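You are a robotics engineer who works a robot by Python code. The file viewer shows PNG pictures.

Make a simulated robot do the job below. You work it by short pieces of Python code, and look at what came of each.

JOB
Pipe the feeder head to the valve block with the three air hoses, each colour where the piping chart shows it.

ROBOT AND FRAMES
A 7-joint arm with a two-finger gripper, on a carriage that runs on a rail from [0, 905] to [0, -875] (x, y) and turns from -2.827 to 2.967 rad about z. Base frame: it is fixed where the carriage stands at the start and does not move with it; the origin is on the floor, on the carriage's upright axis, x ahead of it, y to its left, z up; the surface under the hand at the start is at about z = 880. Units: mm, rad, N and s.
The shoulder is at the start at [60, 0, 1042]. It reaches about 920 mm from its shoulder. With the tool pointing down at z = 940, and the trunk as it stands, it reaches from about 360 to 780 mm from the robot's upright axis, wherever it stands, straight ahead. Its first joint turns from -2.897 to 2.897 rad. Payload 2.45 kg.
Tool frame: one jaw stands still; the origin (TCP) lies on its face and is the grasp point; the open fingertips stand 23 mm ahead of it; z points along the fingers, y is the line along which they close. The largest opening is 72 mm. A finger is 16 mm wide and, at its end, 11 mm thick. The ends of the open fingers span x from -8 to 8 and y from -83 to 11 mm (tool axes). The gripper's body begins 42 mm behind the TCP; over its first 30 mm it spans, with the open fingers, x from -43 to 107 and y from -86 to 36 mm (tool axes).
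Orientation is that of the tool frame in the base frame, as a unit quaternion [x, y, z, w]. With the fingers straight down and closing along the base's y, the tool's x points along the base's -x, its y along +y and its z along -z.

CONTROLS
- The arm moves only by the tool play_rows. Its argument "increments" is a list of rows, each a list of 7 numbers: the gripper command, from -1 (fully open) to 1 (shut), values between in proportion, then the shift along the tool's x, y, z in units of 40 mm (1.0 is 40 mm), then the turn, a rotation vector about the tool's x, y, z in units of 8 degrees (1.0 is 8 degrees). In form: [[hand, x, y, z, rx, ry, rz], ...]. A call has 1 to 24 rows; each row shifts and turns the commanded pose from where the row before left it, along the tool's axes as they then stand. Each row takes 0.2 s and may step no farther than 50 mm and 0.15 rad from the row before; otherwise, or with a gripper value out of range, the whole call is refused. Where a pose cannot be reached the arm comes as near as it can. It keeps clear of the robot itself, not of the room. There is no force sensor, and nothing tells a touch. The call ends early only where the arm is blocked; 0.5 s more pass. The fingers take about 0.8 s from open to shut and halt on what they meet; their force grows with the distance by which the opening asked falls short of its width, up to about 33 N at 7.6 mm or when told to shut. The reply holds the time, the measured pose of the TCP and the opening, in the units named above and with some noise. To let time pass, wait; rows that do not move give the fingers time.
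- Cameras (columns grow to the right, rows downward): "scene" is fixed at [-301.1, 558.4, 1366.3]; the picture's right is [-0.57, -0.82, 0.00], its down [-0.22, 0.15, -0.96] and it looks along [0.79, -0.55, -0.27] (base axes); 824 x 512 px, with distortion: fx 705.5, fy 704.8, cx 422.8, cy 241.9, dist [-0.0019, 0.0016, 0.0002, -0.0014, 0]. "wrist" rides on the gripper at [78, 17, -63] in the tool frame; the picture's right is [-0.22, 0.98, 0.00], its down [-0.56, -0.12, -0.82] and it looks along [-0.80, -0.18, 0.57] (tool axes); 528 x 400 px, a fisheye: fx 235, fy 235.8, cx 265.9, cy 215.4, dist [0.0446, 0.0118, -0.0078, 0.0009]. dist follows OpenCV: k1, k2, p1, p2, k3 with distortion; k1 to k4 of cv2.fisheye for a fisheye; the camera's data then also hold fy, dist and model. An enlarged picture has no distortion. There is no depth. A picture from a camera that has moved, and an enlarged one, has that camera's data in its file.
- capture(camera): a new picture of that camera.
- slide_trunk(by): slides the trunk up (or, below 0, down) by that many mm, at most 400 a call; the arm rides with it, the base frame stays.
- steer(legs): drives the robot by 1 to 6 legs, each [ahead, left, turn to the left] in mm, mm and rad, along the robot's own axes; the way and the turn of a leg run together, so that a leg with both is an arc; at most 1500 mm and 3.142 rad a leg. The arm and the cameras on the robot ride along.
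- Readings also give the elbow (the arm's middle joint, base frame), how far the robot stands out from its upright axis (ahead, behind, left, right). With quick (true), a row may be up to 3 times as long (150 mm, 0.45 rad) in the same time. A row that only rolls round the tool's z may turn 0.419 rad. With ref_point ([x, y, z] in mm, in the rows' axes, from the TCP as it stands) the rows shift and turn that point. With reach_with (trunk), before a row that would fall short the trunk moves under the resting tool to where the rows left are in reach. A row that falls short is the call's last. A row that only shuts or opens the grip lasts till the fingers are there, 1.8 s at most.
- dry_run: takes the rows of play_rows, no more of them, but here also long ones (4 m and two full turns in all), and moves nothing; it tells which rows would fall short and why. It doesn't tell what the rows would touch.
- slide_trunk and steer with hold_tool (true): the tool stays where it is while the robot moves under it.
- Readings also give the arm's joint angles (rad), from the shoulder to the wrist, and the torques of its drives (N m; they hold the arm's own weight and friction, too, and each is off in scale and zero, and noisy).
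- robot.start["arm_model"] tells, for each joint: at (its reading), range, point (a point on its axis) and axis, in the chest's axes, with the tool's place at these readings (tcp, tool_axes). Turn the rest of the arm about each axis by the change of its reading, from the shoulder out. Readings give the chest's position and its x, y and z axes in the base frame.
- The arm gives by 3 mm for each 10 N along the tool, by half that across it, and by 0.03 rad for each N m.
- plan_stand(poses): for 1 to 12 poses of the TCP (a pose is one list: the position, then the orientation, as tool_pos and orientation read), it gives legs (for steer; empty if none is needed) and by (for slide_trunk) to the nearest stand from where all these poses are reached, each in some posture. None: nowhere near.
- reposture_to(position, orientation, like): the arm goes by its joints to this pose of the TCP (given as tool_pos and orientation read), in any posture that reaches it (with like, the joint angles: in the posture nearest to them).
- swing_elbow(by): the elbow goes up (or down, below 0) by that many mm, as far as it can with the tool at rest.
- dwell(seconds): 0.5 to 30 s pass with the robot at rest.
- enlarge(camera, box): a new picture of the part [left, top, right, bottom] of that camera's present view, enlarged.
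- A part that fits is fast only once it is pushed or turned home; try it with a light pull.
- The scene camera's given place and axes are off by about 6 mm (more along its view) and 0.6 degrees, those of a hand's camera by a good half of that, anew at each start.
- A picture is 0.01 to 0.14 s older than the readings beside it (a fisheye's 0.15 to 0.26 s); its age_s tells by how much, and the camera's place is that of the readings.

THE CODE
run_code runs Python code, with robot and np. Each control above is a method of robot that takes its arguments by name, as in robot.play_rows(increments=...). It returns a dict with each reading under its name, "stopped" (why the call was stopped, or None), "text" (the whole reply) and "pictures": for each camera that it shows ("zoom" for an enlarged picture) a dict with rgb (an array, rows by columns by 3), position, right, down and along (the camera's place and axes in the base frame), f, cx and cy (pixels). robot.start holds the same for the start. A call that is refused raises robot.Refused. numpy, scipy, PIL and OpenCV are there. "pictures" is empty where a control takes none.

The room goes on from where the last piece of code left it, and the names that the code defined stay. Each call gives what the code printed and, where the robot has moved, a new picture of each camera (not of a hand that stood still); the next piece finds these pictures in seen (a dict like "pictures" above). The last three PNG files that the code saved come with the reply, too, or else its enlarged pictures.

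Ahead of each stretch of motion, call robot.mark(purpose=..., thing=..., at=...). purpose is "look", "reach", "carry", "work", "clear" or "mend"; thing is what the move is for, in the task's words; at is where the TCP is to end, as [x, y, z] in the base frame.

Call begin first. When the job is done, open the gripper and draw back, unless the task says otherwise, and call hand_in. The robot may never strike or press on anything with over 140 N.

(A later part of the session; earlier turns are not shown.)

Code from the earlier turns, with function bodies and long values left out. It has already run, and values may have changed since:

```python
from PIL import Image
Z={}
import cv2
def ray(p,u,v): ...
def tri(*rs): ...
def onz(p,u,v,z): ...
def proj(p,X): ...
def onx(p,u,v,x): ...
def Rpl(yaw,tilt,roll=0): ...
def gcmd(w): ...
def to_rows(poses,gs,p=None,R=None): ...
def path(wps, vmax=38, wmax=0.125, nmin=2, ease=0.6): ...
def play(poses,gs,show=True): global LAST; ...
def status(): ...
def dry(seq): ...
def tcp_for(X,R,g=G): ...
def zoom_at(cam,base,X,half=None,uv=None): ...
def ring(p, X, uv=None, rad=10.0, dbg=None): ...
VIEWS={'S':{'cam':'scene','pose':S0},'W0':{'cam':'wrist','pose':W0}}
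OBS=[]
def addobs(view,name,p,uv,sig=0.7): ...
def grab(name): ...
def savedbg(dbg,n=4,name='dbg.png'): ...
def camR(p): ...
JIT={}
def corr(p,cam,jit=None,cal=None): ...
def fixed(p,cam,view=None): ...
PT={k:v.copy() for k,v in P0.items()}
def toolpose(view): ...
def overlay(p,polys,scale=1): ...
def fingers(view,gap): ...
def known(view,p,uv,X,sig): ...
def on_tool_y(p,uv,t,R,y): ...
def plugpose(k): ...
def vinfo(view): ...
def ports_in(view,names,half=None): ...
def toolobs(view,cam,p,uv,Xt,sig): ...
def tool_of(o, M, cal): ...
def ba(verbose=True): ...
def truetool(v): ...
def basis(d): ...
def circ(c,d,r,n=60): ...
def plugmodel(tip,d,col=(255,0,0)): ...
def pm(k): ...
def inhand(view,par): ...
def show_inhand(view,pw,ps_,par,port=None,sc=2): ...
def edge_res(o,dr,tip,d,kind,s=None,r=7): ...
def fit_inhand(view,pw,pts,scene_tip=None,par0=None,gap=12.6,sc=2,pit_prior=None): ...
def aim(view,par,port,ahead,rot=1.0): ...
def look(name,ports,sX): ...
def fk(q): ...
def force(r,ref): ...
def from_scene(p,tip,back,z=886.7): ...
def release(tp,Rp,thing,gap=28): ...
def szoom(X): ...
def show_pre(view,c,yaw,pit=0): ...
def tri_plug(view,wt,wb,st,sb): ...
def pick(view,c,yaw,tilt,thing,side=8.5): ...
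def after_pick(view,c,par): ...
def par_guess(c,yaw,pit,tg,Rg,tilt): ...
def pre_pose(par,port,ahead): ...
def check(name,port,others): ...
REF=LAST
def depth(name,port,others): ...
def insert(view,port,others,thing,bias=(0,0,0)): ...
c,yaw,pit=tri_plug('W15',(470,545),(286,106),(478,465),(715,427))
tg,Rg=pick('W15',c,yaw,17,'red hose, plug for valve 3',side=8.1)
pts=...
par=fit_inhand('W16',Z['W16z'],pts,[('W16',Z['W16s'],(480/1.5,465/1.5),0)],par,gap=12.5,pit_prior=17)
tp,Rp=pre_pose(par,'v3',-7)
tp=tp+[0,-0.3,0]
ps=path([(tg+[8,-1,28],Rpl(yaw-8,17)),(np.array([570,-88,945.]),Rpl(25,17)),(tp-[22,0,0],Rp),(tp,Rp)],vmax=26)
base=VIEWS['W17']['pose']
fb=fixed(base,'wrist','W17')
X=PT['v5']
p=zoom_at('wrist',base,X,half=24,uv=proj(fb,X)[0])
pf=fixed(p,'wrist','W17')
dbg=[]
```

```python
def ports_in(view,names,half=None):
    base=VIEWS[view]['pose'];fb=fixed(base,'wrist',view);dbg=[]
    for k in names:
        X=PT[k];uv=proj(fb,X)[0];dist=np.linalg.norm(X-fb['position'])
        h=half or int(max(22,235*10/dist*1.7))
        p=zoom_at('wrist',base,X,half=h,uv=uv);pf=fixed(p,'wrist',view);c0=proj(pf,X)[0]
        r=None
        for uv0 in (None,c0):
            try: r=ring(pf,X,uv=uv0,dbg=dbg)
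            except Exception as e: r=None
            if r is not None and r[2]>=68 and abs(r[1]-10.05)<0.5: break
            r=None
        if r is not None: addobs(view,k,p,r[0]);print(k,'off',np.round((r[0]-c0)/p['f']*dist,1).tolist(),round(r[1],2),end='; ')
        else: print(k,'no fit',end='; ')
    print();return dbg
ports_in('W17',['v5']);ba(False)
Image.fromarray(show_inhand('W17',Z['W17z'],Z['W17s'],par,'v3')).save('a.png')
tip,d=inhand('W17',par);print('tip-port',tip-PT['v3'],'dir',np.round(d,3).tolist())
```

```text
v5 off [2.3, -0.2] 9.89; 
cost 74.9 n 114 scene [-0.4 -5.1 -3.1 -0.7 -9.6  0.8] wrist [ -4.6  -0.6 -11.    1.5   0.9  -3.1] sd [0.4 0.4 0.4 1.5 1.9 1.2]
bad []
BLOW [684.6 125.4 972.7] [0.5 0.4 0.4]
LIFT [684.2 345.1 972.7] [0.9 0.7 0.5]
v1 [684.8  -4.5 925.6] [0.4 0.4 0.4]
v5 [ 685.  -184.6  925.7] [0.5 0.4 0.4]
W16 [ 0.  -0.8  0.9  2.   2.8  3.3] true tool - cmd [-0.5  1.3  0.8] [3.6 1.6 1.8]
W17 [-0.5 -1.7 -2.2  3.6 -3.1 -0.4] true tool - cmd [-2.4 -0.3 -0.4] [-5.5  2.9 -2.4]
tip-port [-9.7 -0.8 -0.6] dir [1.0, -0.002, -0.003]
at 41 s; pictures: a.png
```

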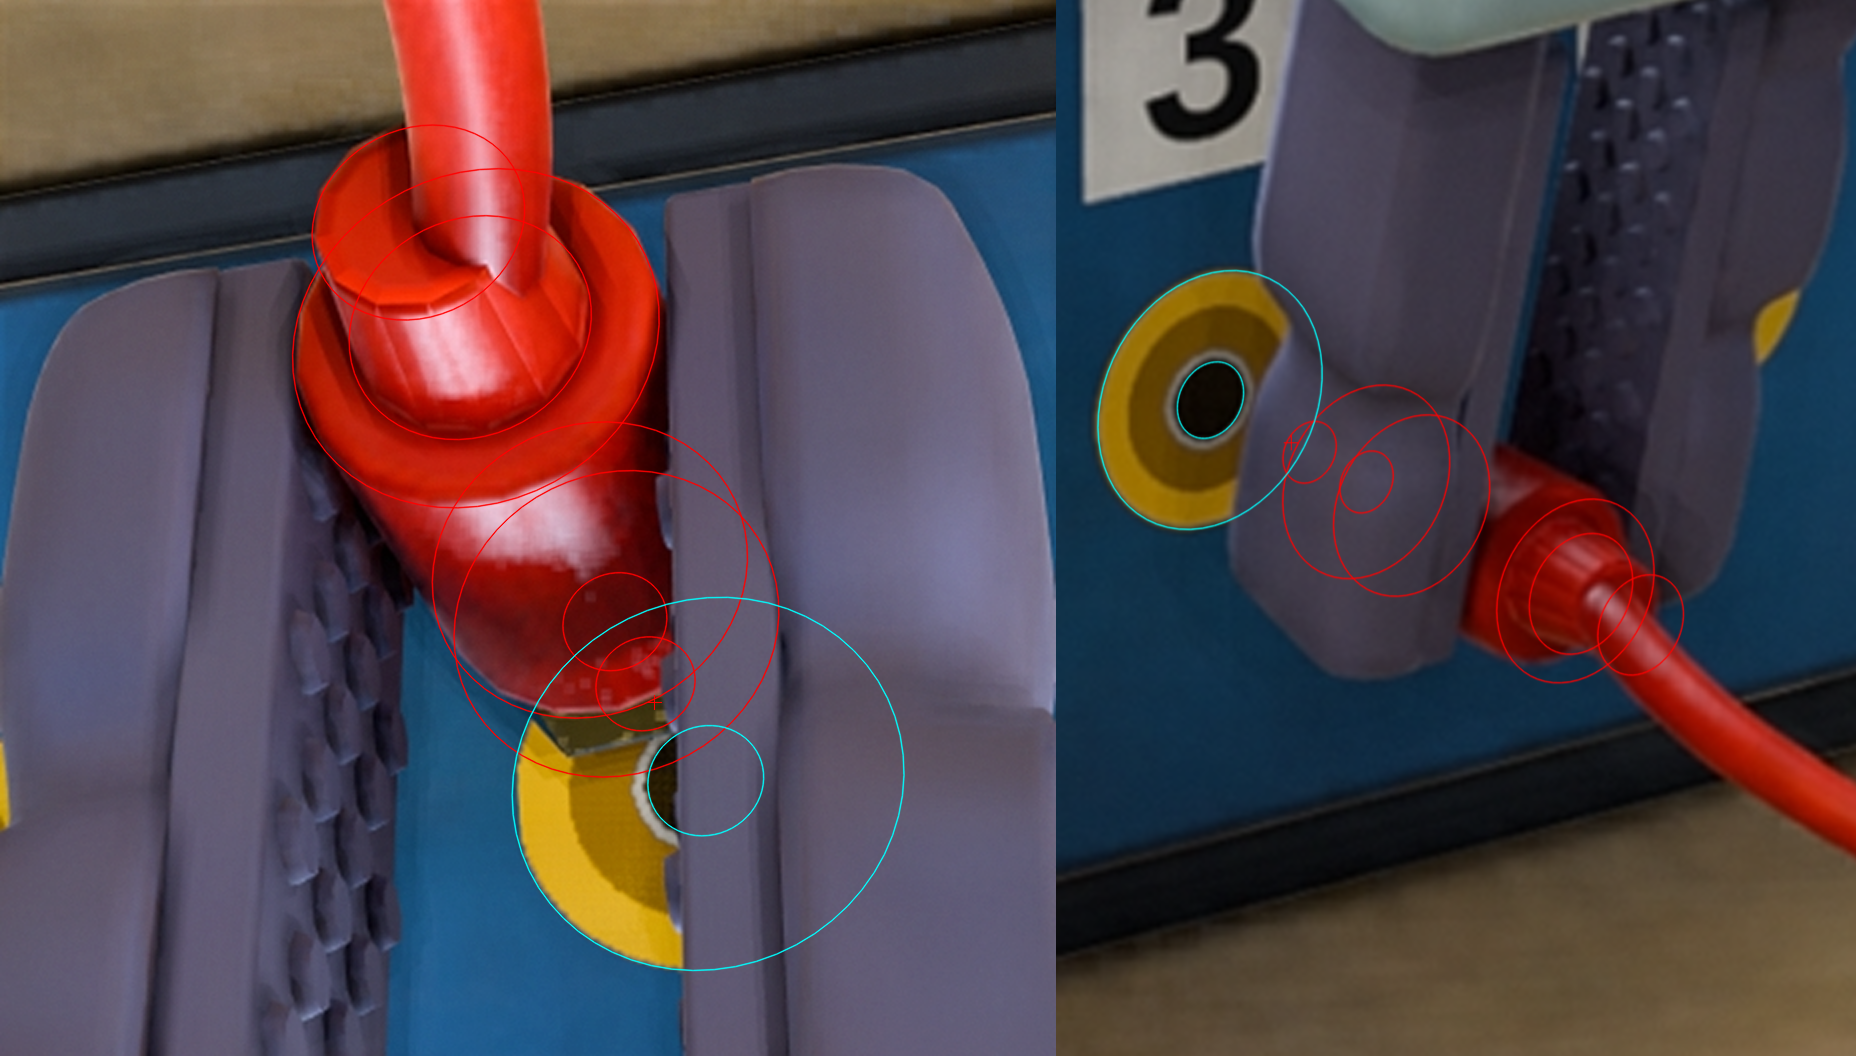

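```python
print(VIEWS['W17']['pose']['age_s'],Z['W17s']['age_s'],Z['W17z']['age_s'])
n0=len(OBS)
check('W17r','v3',['v5','v2'])
print(VIEWS['W17r']['pose']['position']-VIEWS['W17']['pose']['position'],VIEWS['W17r']['pose']['age_s'])
print([ (o[1],np.round(o[2]*1000,1)) for o in OBS if o[0] in('W17','W17r')])
```

```text
0.248 0.043 0.248
W17r cam in tool [ 76.7  18.  -63.4] [-797.  -178.6  577. ] [-217.9  976.1    1.2]
v5 off [2.4, 2.5] 9.92; v2 off [0.3, 2.6] 9.9; 
cost 81.4 n 116 scene [  1.   -4.6  -2.9  -0.2 -10.9   0.7] wrist [ -4.8  -0.6 -11.1   1.6   2.   -3.8] sd [0.4 0.4 0.4 1.5 1.9 1.2]
bad []
BLOW [684.4 125.5 972.8] [0.5 0.4 0.4]
LIFT [683.8 345.2 972.8] [0.9 0.7 0.5]
v1 [684.9  -4.5 925.8] [0.4 0.4 0.4]
v5 [ 685.4 -184.5  925.8] [0.5 0.4 0.4]
W17 [-0.5 -1.5 -1.9  3.5 -2.8 -0.3] true tool - cmd [-2.1 -0.2 -0.3] [-5.3  2.7 -2.2]
W17r [-0.5 -1.5 -1.9  3.5 -2.8 -0.2] true tool - cmd [-2.1 -0.2 -0.3] [-5.3  2.7 -2.2]
tip-port [-9.6 -0.8 -0.6] dir [1.0, -0.002, -0.003]
[0. 0. 0.] 0.248
[('v2', array([319.5, -76.8, 944.5])), ('v5', array([-419.2,   19.1,  907.7])), ('v5', array([-419.3,   19.2,  907.7])), ('v2', array([319.4, -76.8, 944.5]))]
at 41 s; pictures: a.png
```

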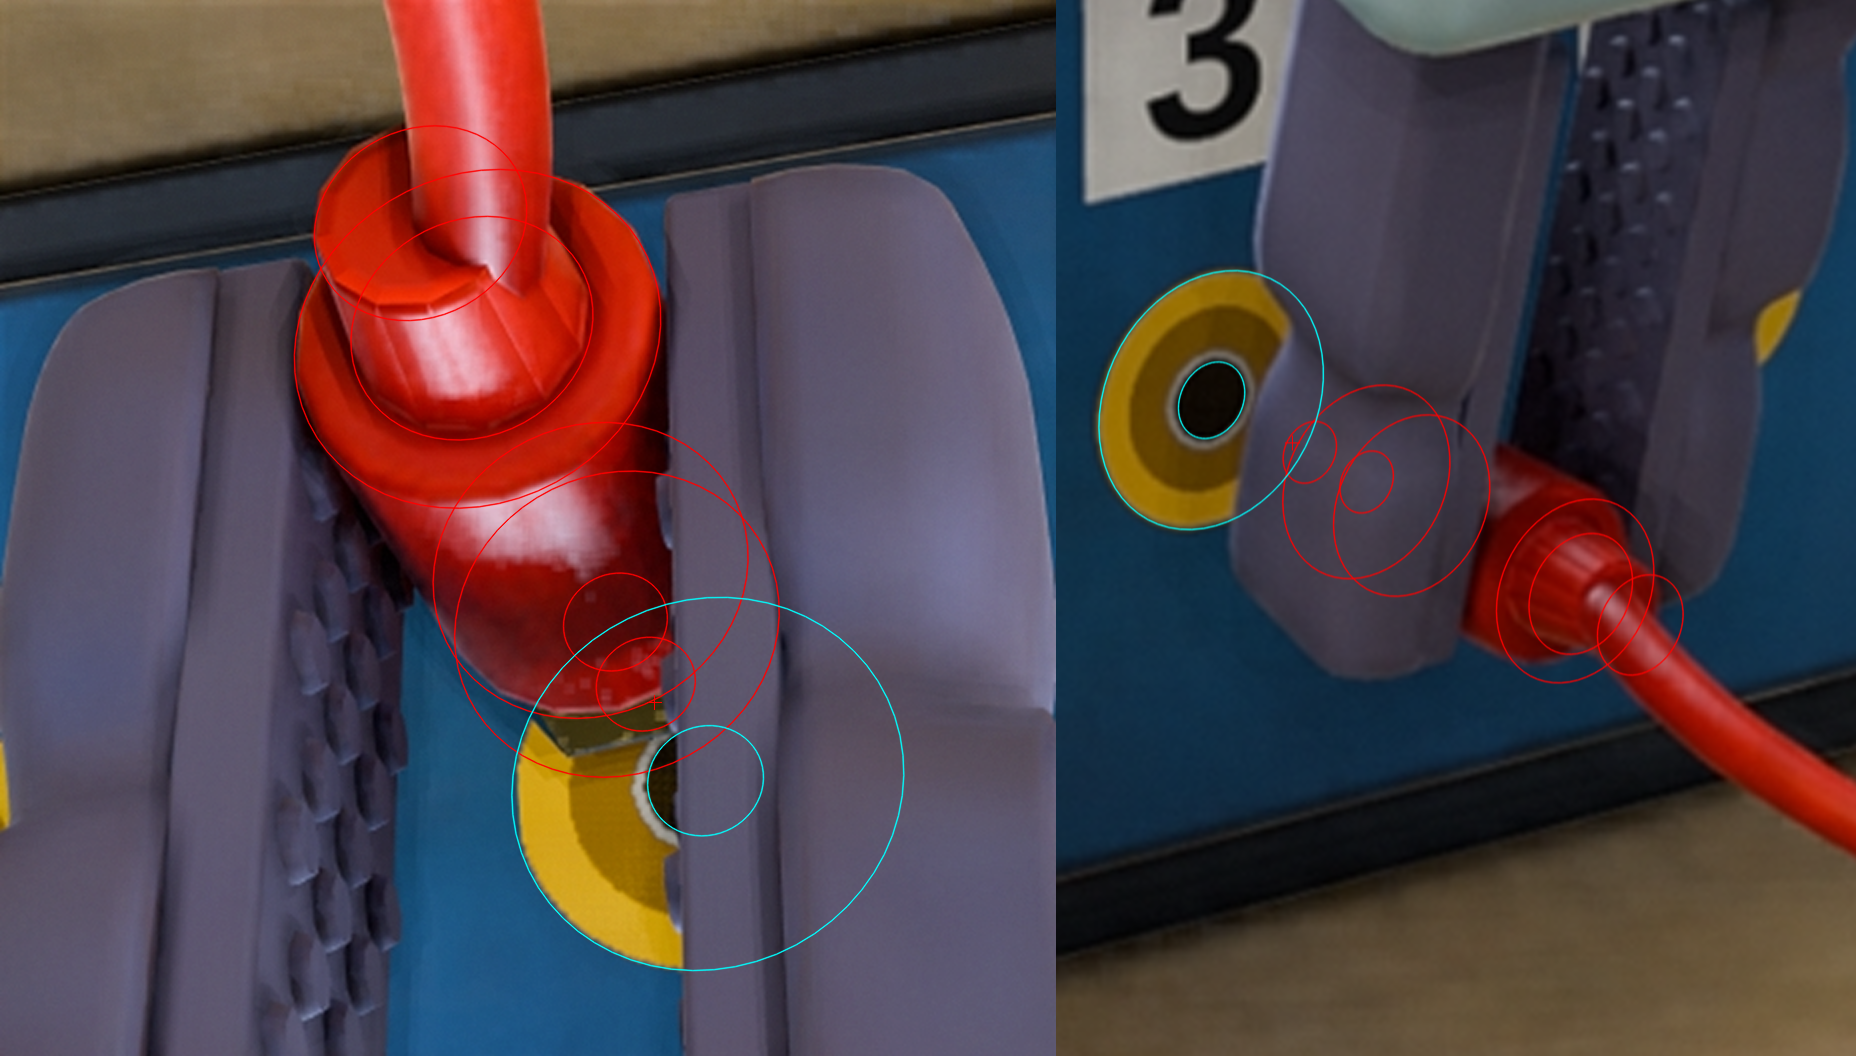

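```python
def drop(*vs):
    for v in vs:
        VIEWS.pop(v,None);JIT.pop(v,None)
    OBS[:]=[o for o in OBS if o[0] not in vs]
drop('W17','W17r')
LAST=robot.dwell(seconds=0.5);status()
check('W18','v3',['v5','v2'])
```

```text
t 41.9 pos [643.8, -89.2, 943.3] err [-0.6 -0.4  0.4] roterr mrad [-4.2 -4.3  0.5] gap 12.5 
 q [-0.063, 0.724, -0.34, 1.696, 0.41, 0.599, -0.78] tq [-0.62, -20.98, -3.37, -7.61, -0.13, -0.12, 0.04] elbow [357.0, 7.8, 1323.2] chest [-1.0, 0.2, 1044.1]
W18 cam in tool [ 76.7  17.9 -63.3] [-797.4 -178.3  576.5] [-217.7  976.1    0.8]
v5 off [-0.8, 0.7] 10.13; v2 off [0.2, 0.5] 10.11; 
cost 67.8 n 114 scene [-2.1 -5.5 -3.2 -1.1 -8.1  1. ] wrist [ -4.4  -0.6 -10.8   1.5  -0.4  -2.4] sd [0.4 0.4 0.4 1.5 1.8 1.2]
bad []
BLOW [684.7 125.3 972.6] [0.5 0.4 0.4]
LIFT [684.6 345.1 972.6] [0.8 0.7 0.5]
v1 [684.7  -4.6 925.6] [0.4 0.4 0.4]
v5 [ 684.5 -184.7  925.6] [0.5 0.4 0.4]
W16 [ 0.1 -0.8  0.9  1.9  3.2  3.1] true tool - cmd [-0.6  1.3  0.9] [3.6 1.5 2.3]
W18 [-0.1 -0.6  0.4  1.7  0.1 -0.1] true tool - cmd [ 0.4 -0.1  0.1] [-4.5 -0.1  0.7]
tip-port [-6.6 -0.5  0.1] dir [1.0, 0.001, 0.0]
at 42 s; pictures: scene, wrist, a.png
```

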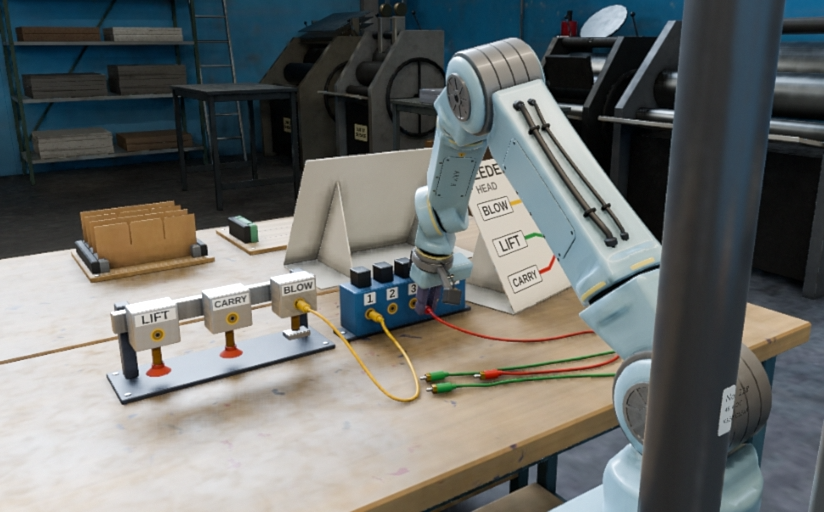

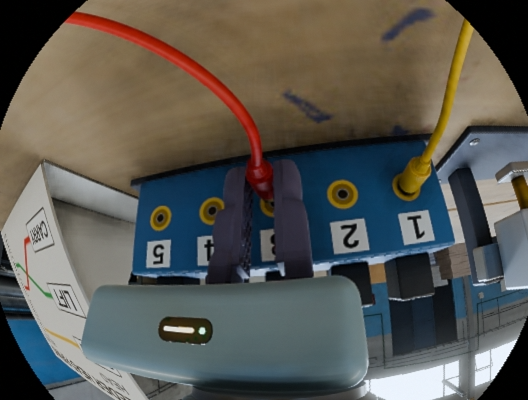

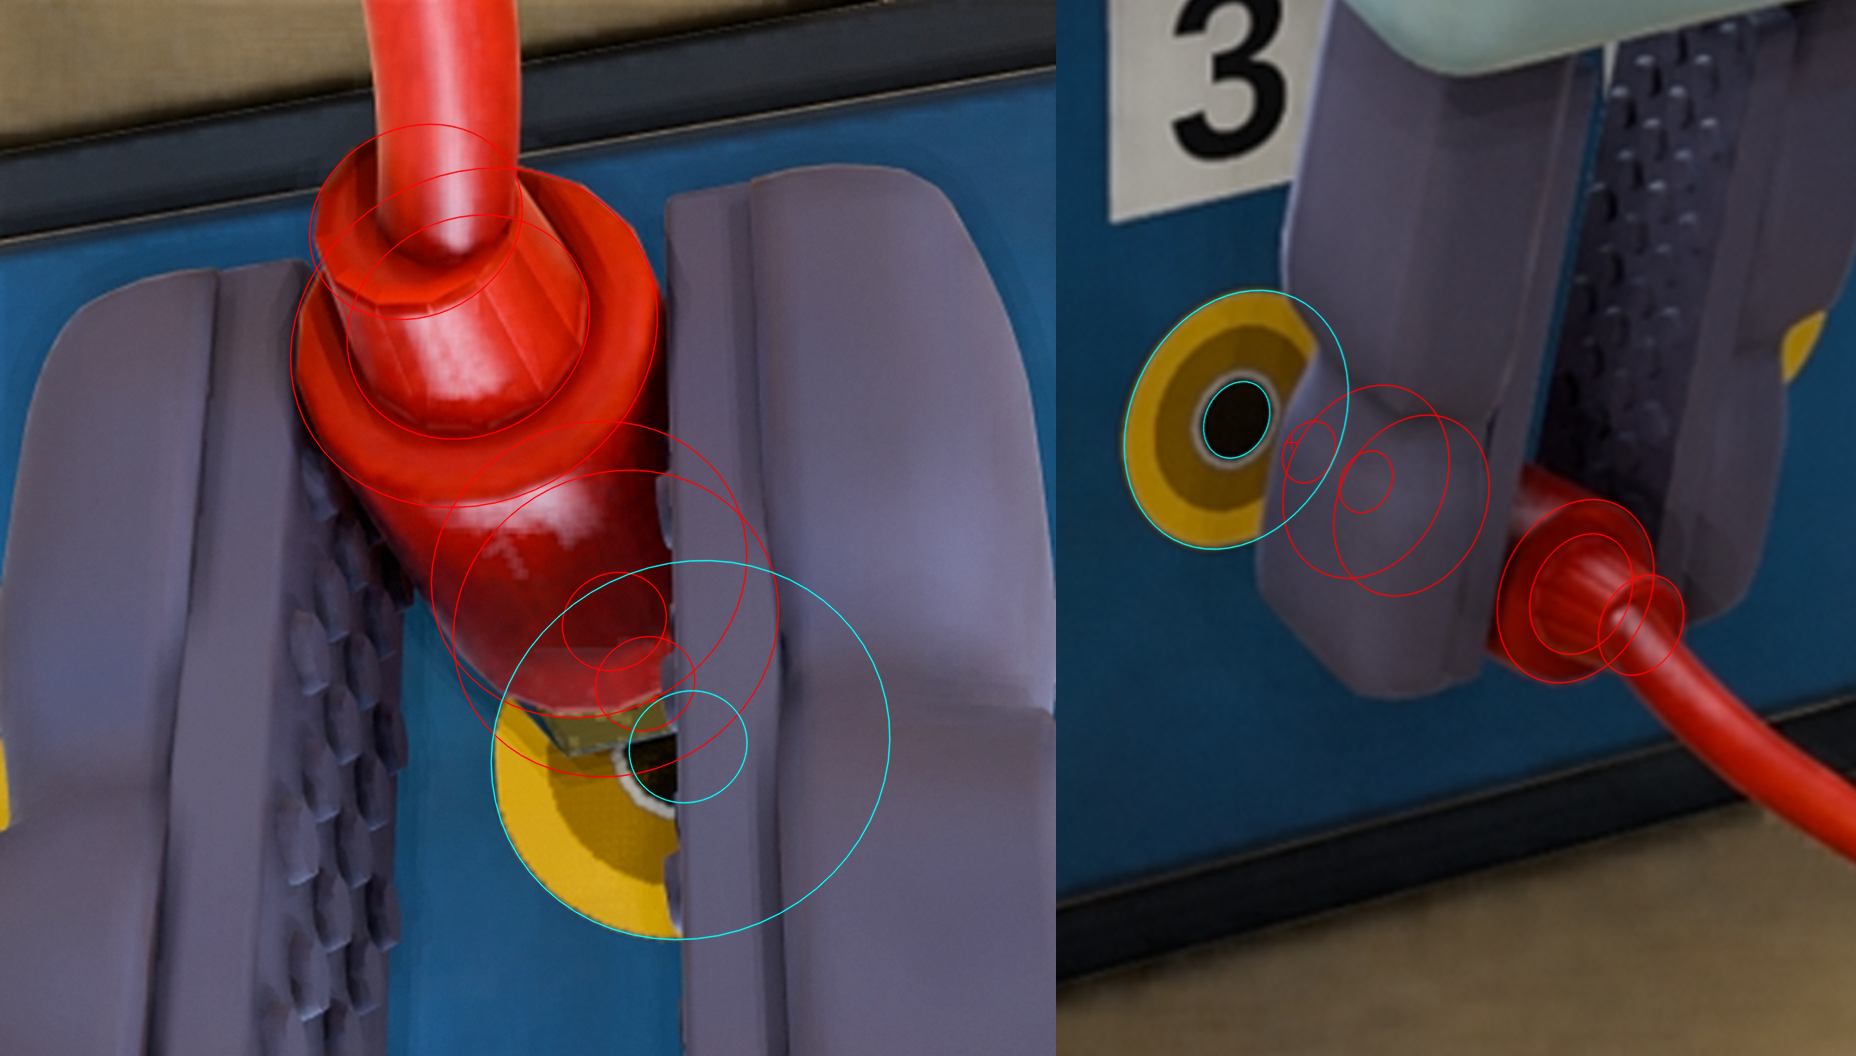

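```python
import io,contextlib
def depth(name,port,others):
    with contextlib.redirect_stdout(io.StringIO()) as f: look(name,others,PT[port])
    tip,d=inhand(name,par);e=tip-PT[port];print('>>',name,'tip-port',e,'force',force(LAST,REF),'gap',LAST['finger_gap'],f.getvalue().split('\n')[1]);return e[0]
def insert(view,port,others,thing,bias=(0,0,0)):
    tp,Rp=aim(view,par,port,0,0.0);tp=tp+bias
    robot.mark(purpose='work',thing=thing,at=(tp+[10,0,0]).tolist())
    play([(tp+[x,0,0],Rp) for x in (-3,-0.5,2,5,8,8)],1.0,show=False)
    if depth(view+'a',port,others)<2.8: print('did not enter');return tp,Rp,False
    play([(tp+[x,0,0],Rp) for x in (12,16,19,19)],1.0,show=False)
    if depth(view+'b',port,others)<9.3: print('not home');return tp,Rp,False
    play([(tp+[x,0,0],Rp) for x in (14,10,8.5)],1.0,show=False)
    ok=depth(view+'c',port,others)>9.3
    Image.fromarray(np.hstack([Z[view+k+'z']['rgb'] for k in 'abc'])).save('a.png');return tp,Rp,ok
REF=LAST
tp,Rp,ok=insert('W18','v3',['v5','v2'],'red hose, plug into valve 3',(0,0,0.2));print(ok)
Z['s18']=robot.enlarge(camera='scene',box=[400,330,538,416])['pictures']['zoom'];Image.fromarray(cv2.resize(Z['s18']['rgb'],None,fx=1.5,fy=1.5,interpolation=cv2.INTER_CUBIC)).save('b.png')
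```

```text
>> W18a tip-port [ 3.9 -0.3 -0. ] force [ 8.   0.4 -0.4] gap 12.5 v5 off [1.6, 0.7] 9.94; v2 off [-0.1, 1.1] 9.93; 
>> W18b tip-port [10.7 -0.3 -0.1] force [22.2  0.1  0.5] gap 12.5 v5 off [-0.2, 1.2] 10.09; v2 off [0.3, 1.1] 10.09; 
>> W18c tip-port [10.7 -0.2  0. ] force [-5.7  0.7  0.2] gap 12.5 v5 off [-1.0, -0.4] 10.09; v2 off [-0.3, 0.2] 10.1; 
True
at 45 s; pictures: scene, wrist, a.png, b.png
```

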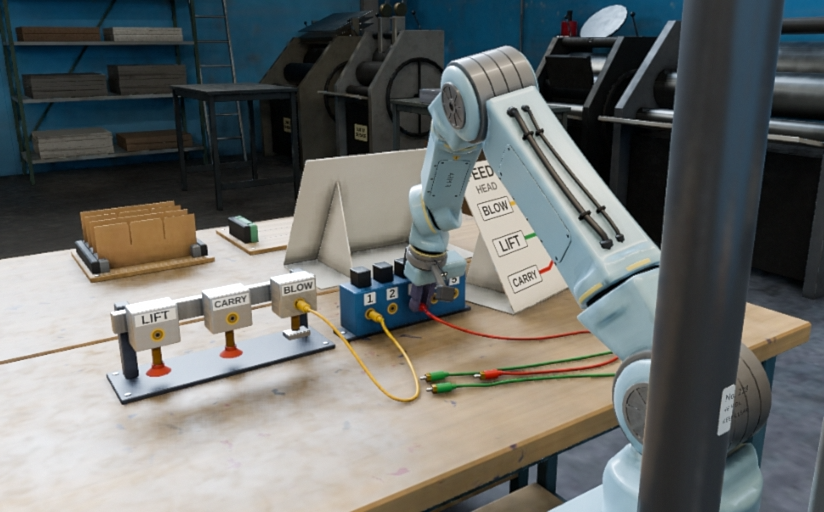

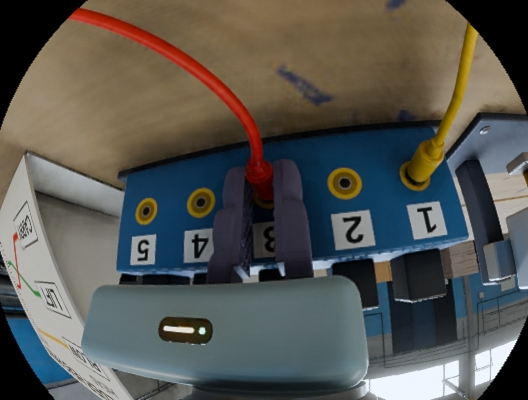

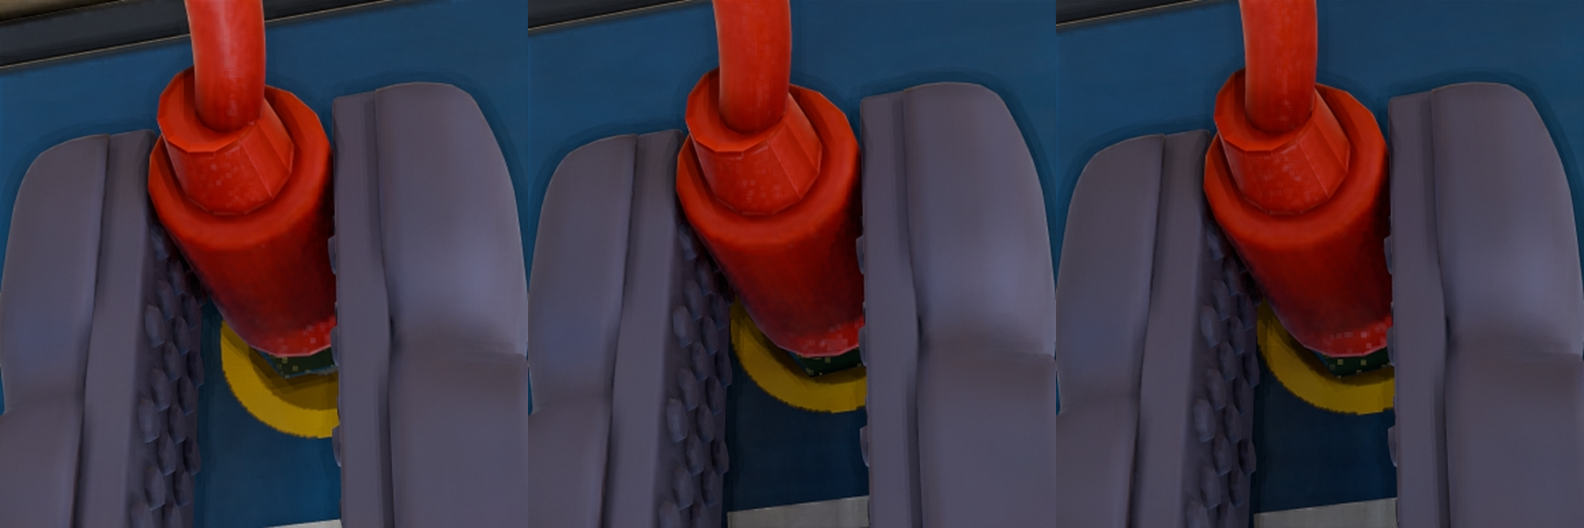

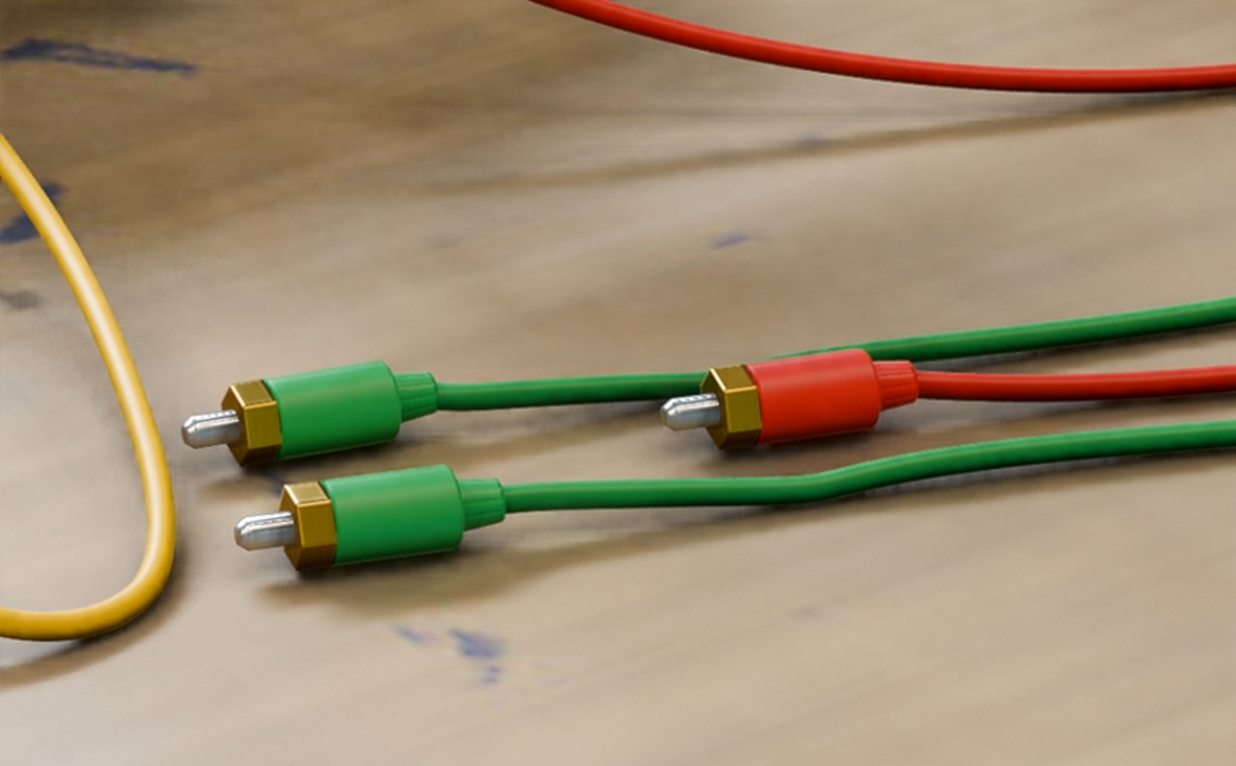

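```python
c,yaw=from_scene(Z['s18'],(185/1.5,431/1.5),(435/1.5,394/1.5),886.5);print(c,yaw)
Rg=Rpl(yaw,17);tg=tcp_for(c,Rg,[0,-9,18.5])
home=release(tp+[.7,0,0],Rp,'red hose, plug in valve 3')
robot.mark(purpose='reach',thing='green hose, plug for valve 4',at=tg.tolist())
ps=path([(np.array([575,-55,980.]),Rpl(28,17)),(tg+[0,0,42],Rg)],vmax=32)
r=play(ps+[ps[-1]],gcmd(28));print(len(ps))
grab('W19');ports_in('W19',['v2']);ba(False)
show_pre('W19',c,yaw)
```

```text
tip [499.2  17.7 886.5] back [486.2 -25.3 886.5] len 44.9
[491.5  -7.8 886.5] 73.1955776723643
t 49.3 pos [480.5, -11.1, 947.7] err [-0.8 -0.7  1.5] roterr mrad [ 0.2 -0.3 -2.3] gap 27.6 
 q [0.323, 0.478, 0.215, 2.162, 0.265, 0.574, -1.918] tq [-0.94, -15.2, 0.02, -6.25, -0.01, 0.18, 0.1] elbow [270.4, -62.4, 1384.4] chest [0.4, 0.1, 1040.8]
12
W19 cam in tool [ 78.2  17.8 -61.7] [-798.4 -179.   574.7] [-218.1  975.9    1.1]
v2 off [7.7, -1.8] 9.77; 
cost 77.1 n 121 scene [-1.8 -5.  -3.6 -0.6 -8.4  1. ] wrist [ -4.4  -0.6 -11.1   1.4  -0.4  -3.2] sd [0.3 0.4 0.4 1.5 1.7 1.1]
bad []
BLOW [684.5 125.5 972.7] [0.5 0.4 0.4]
LIFT [684.4 345.2 972.7] [0.8 0.7 0.4]
v1 [684.6  -4.5 925.7] [0.4 0.4 0.4]
v5 [ 684.5 -184.6  925.8] [0.4 0.4 0.4]
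W18c [ 0.2 -0.1  0.4 -0.3  1.6 -3.7] true tool - cmd [ 2.6 -0.3 -0.1] [-4.1 -3.2  3.1]
W19 [-0.7  0.5 -0.9 -1.7 -7.9 -1.6] true tool - cmd [ 0.2 -1.8  1.1] [ -1.6  -5.3 -10. ]
at 49 s; pictures: scene, wrist, a.png, b.png
```

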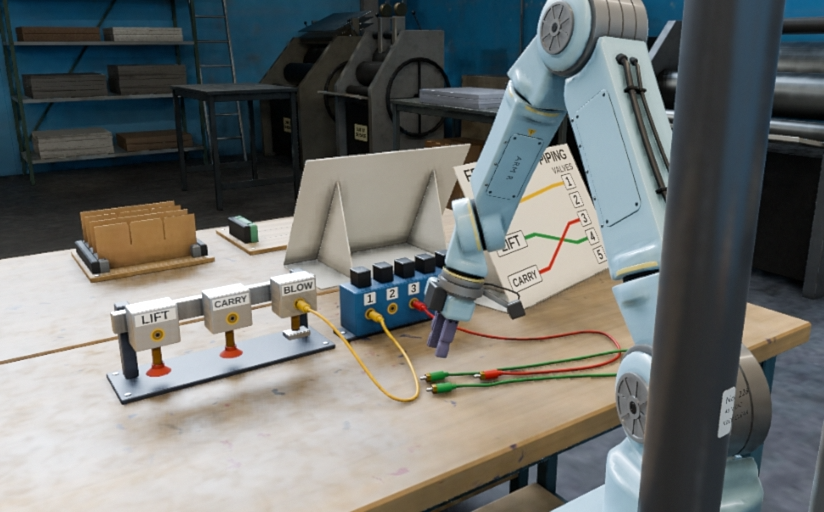

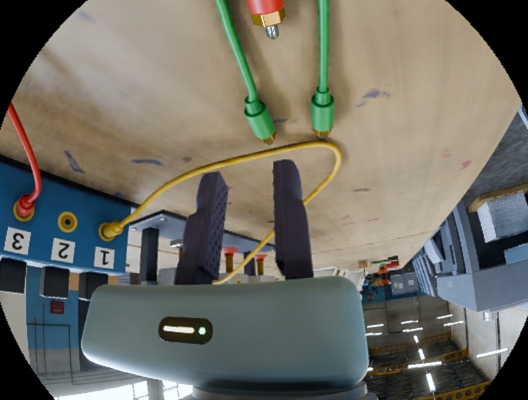

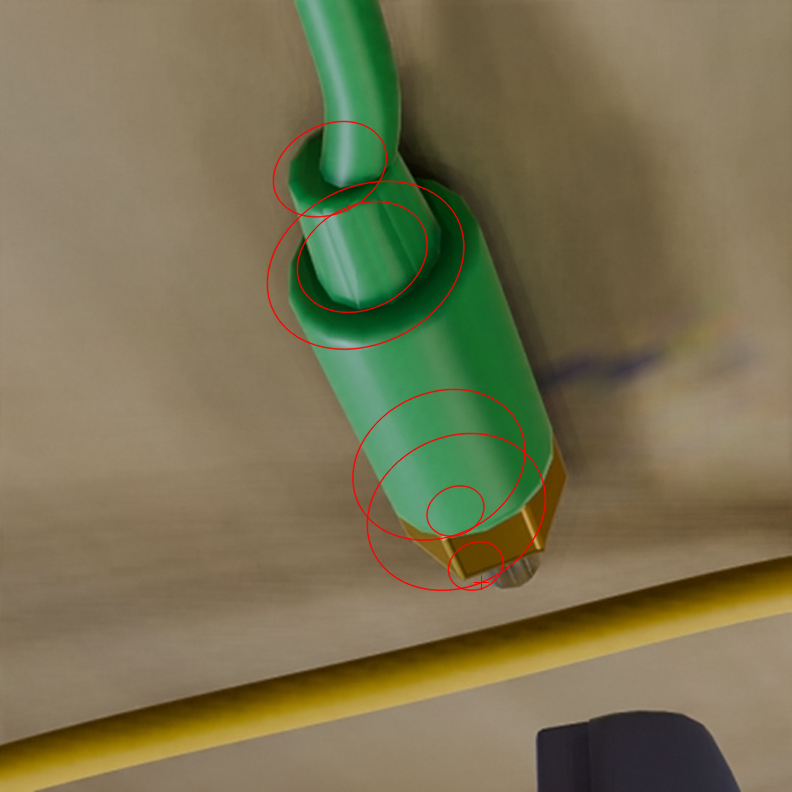

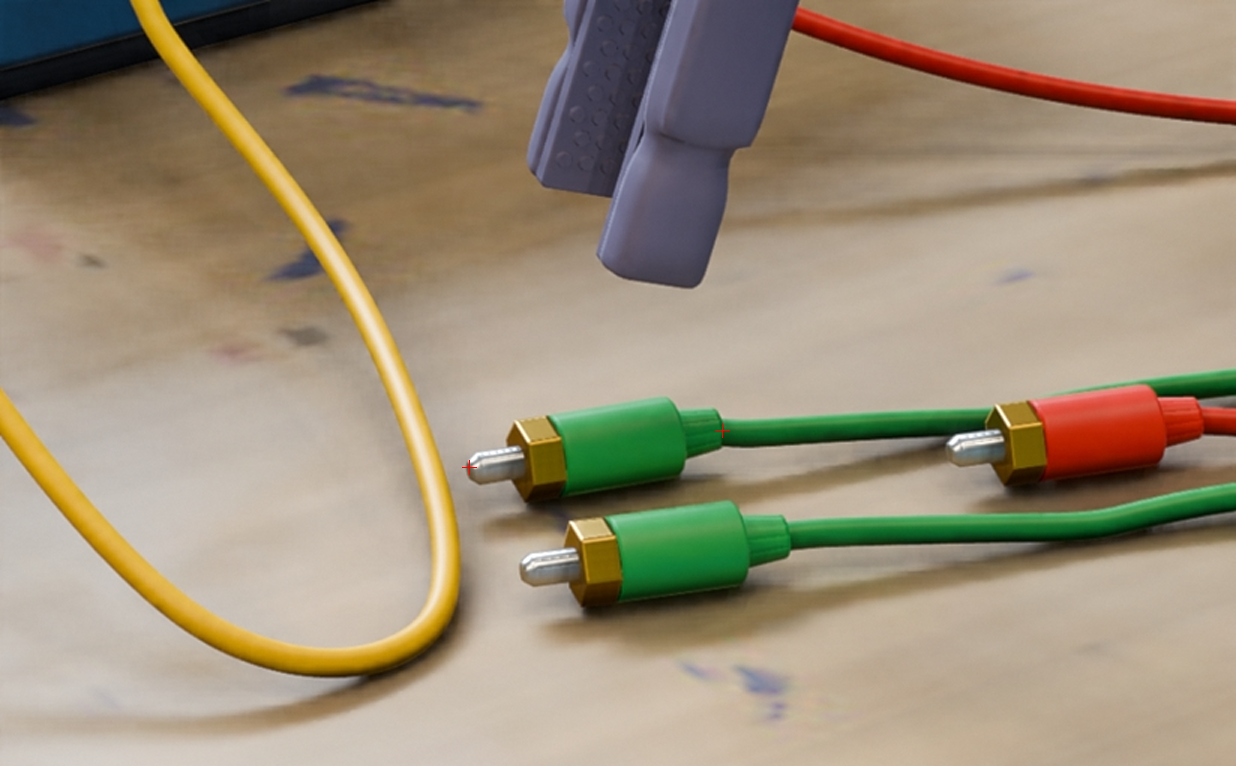

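```python
c,yaw,pit=tri_plug('W19',(516,580),(344,168),(470,467),(719,430));c0,yaw0,_=plugpose('g1');print(c0,yaw0)
c=(c+c0)/2;yaw=(yaw+yaw0)/2;c[2]=886.6
drop('W19')
tg,Rg=pick('W19',c,yaw,17,'green hose, plug for valve 4',side=8.5)
par=par_guess(c,yaw,0,tg,Rg,17);par[1]=-6;par[2]-=1;print(par)
after_pick('W20',c,par)
```

```text
[496.7  19.1 887.4] [0.5 0.5]
[485.6 -24.9 886.5] [0.3 0.3]
(array([490.1,  -7. , 886.9]), np.float64(75.8040104189279), np.float64(1.0329466354916457)) len 45.3
[489.4  -6.6 887.3] 75.23859714254174
grasp [480.1 -10.1 905.1]
t 51.2 pos [479.4, -10.0, 905.7] err [-0.7  0.1  0.6] roterr mrad [-1.9  1.1 -2.3] gap 12.5 
 q [0.335, 0.579, 0.232, 2.178, 0.323, 0.461, -1.981] tq [-0.59, -16.38, 0.39, -5.28, -0.09, 0.17, 0.08] elbow [299.9, -74.4, 1360.8] chest [-0.3, 0.1, 1041.8]
[-25.8  -6.   26.3  17.    0.4]
W20 cam in tool [ 78.9  17.8 -61.4] [-800.3 -176.4  573.1] [-215.3  976.6   -0.1]
at 51 s; pictures: scene, wrist, a.png, b.png
```

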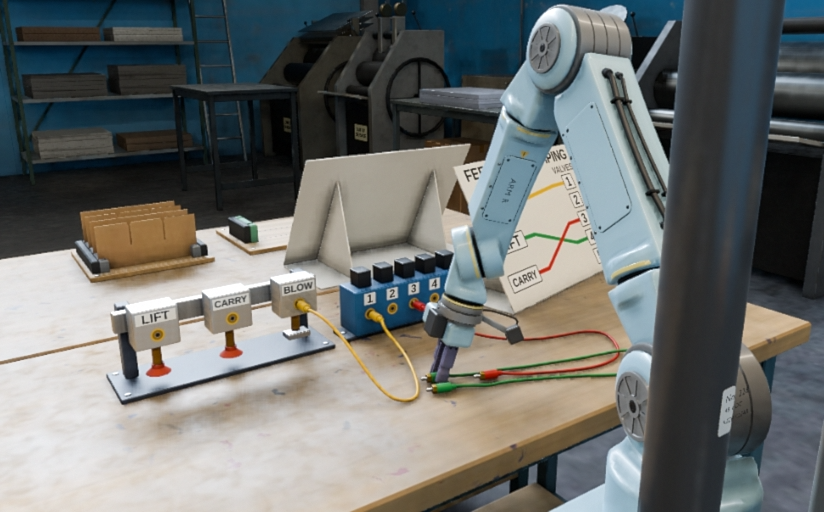

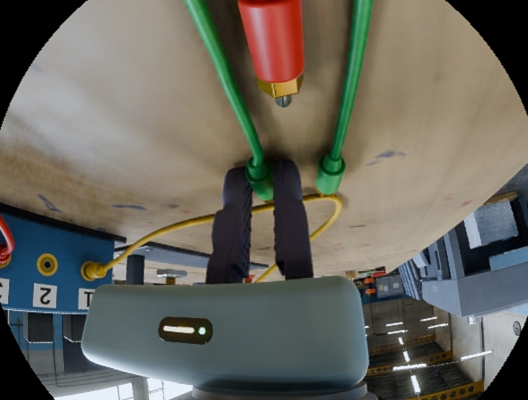

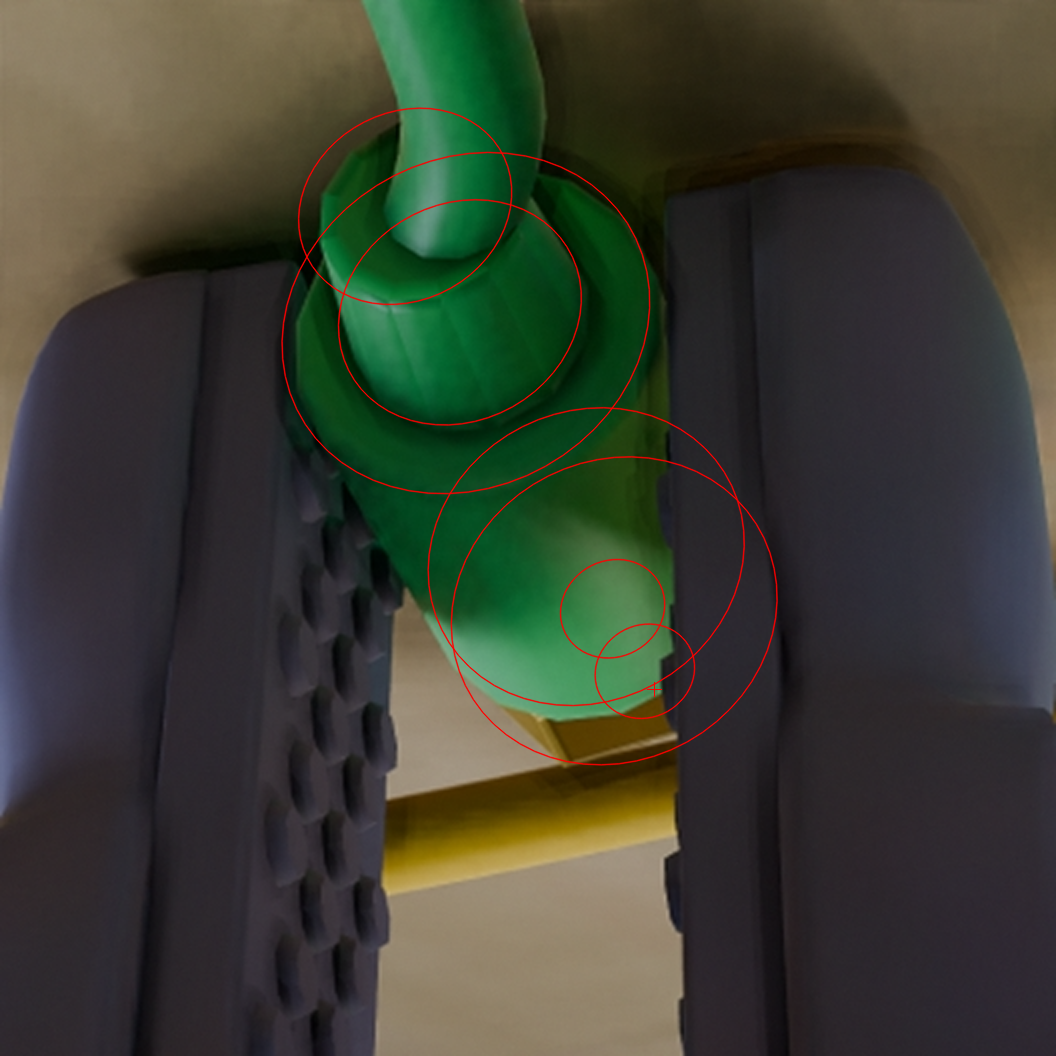

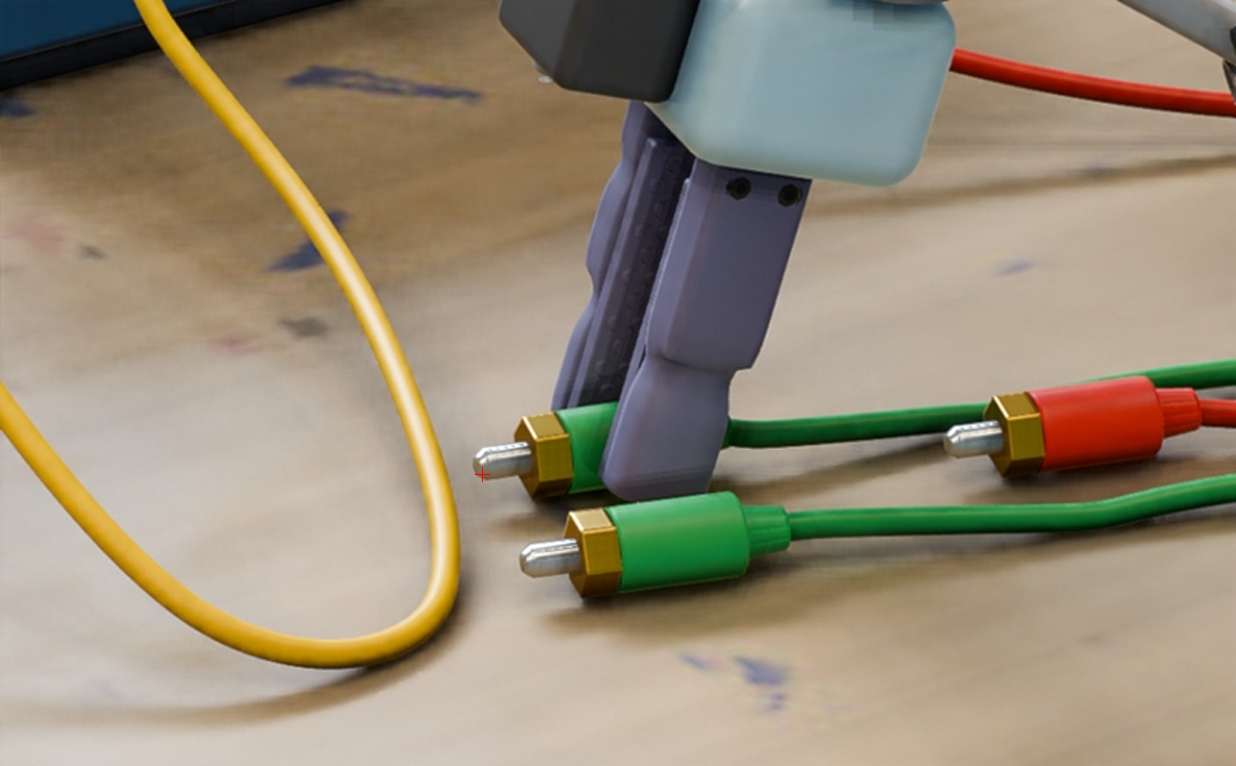

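```python
ports_in('W20',['v2']);ba(False)
pts={'side':[(360,510),(400,580),(425,617),(455,670),(655,280),(665,320)],'front':[(505,705),(550,720),(600,717),(655,697)],'back':[(545,175),(580,185),(625,220),(297,365),(303,315)],
'boot':[(322,235),(326,190),(355,150),(345,292),(385,307),(440,303),(480,280)],'junc':[(375,390),(415,418),(465,430),(535,405),(578,355)]}
pa=fit_inhand('W20',Z['W20z'],pts,None,par,gap=12.5)
par=fit_inhand('W20',Z['W20z'],pts,[('W20',Z['W20s'],(476/1.5,463/1.5),0)],par,gap=12.5,pit_prior=16.5)
tp,Rp=pre_pose(par,'v4',-7);tp=tp+[0,0.2,0];print(tp)
robot.mark(purpose='carry',thing='green hose, plug for valve 4',at=(tp+[17,0,0]).tolist())
ps=path([(tg+[4,-3,36],Rpl(yaw-5,17)),(np.array([560,-75,990.]),Rpl(35,17)),(tp+[-22,3,16],Rpl(3,par[3])),(tp,Rp)],vmax=28)
r=play(ps+[ps[-1]]*2,1.0);print(len(ps))
check('W21','v4',['v2','v5'])
```

```text
v2 off [-3.3, -1.2] 10.2; 
cost 73.2 n 121 scene [-1.2 -5.1 -3.1 -0.7 -8.8  0.8] wrist [ -4.5  -0.7 -10.8   1.4   0.3  -3.3] sd [0.3 0.4 0.4 1.5 1.7 1.1]
bad []
BLOW [684.7 125.3 972.6] [0.5 0.4 0.4]
LIFT [684.4 345.  972.6] [0.8 0.7 0.4]
v1 [684.8  -4.6 925.7] [0.4 0.3 0.4]
v5 [ 684.8 -184.7  925.7] [0.4 0.4 0.4]
W18c [ 0.2 -0.1  0.4 -0.4  1.6 -3.6] true tool - cmd [ 2.6 -0.4 -0. ] [-4.1 -3.3  3.1]
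W20 [ 0.3  0.4  0.2 -1.   1.7 -1.8] true tool - cmd [-1.4  0.5 -0.4] [-0.1 -2.1  2. ]
fit [-26.87, -6.71, 26.13, 16.55, -0.95, 6.96, 4.28, 3.65] sd [0.84, 0.23, 0.6, 0.46, 0.27, 0.05, 0.09, 0.09] cost 6.5
fit [-26.39, -6.62, 25.75, 16.72, -1.0, 6.93, 4.25, 3.62] sd [0.45, 0.18, 0.34, 0.31, 0.27, 0.04, 0.08, 0.07] cost 7.6
[ 645.  -133.4  942.7]
t 54.8 pos [643.3, -135.1, 943.1] err [-1.7 -1.7  0.4] roterr mrad [1.  0.6 2.9] gap 12.5 
 q [0.038, 0.74, -0.323, 1.655, 0.412, 0.651, -0.902] tq [-0.07, -20.64, -3.12, -8.29, -0.16, -0.03, 0.01] elbow [361.8, -23.5, 1314.3] chest [-0.3, 0.1, 1042.2]
15
W21 cam in tool [ 78.3  18.5 -62.1] [-799.2 -175.3  574.8] [-216.   976.4   -2.6]
v2 off [0.9, -1.3] 10.12; v5 no fit; 
cost 74.0 n 122 scene [-1.5 -5.2 -3.  -0.9 -8.6  0.9] wrist [ -4.5  -0.7 -10.8   1.4   0.   -3.1] sd [0.3 0.4 0.4 1.5 1.7 1.1]
bad []
BLOW [684.7 125.3 972.6] [0.5 0.4 0.4]
LIFT [684.5 345.  972.6] [0.8 0.7 0.4]
v1 [684.8  -4.6 925.6] [0.4 0.3 0.4]
v5 [ 684.7 -184.7  925.6] [0.4 0.4 0.4]
W20 [ 0.3  0.4  0.2 -1.   1.7 -1.8] true tool - cmd [-1.4  0.5 -0.4] [-0.1 -2.   2.1]
W21 [-0.3  0.6  0.3 -1.6 -1.1  0.9] true tool - cmd [-1.3 -0.9  0.2] [ 2.9 -1.   3.9]
tip-port [-8.3 -0.5  0.3] dir [1.0, 0.004, 0.001]
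at 55 s; pictures: scene, wrist, a.png
```

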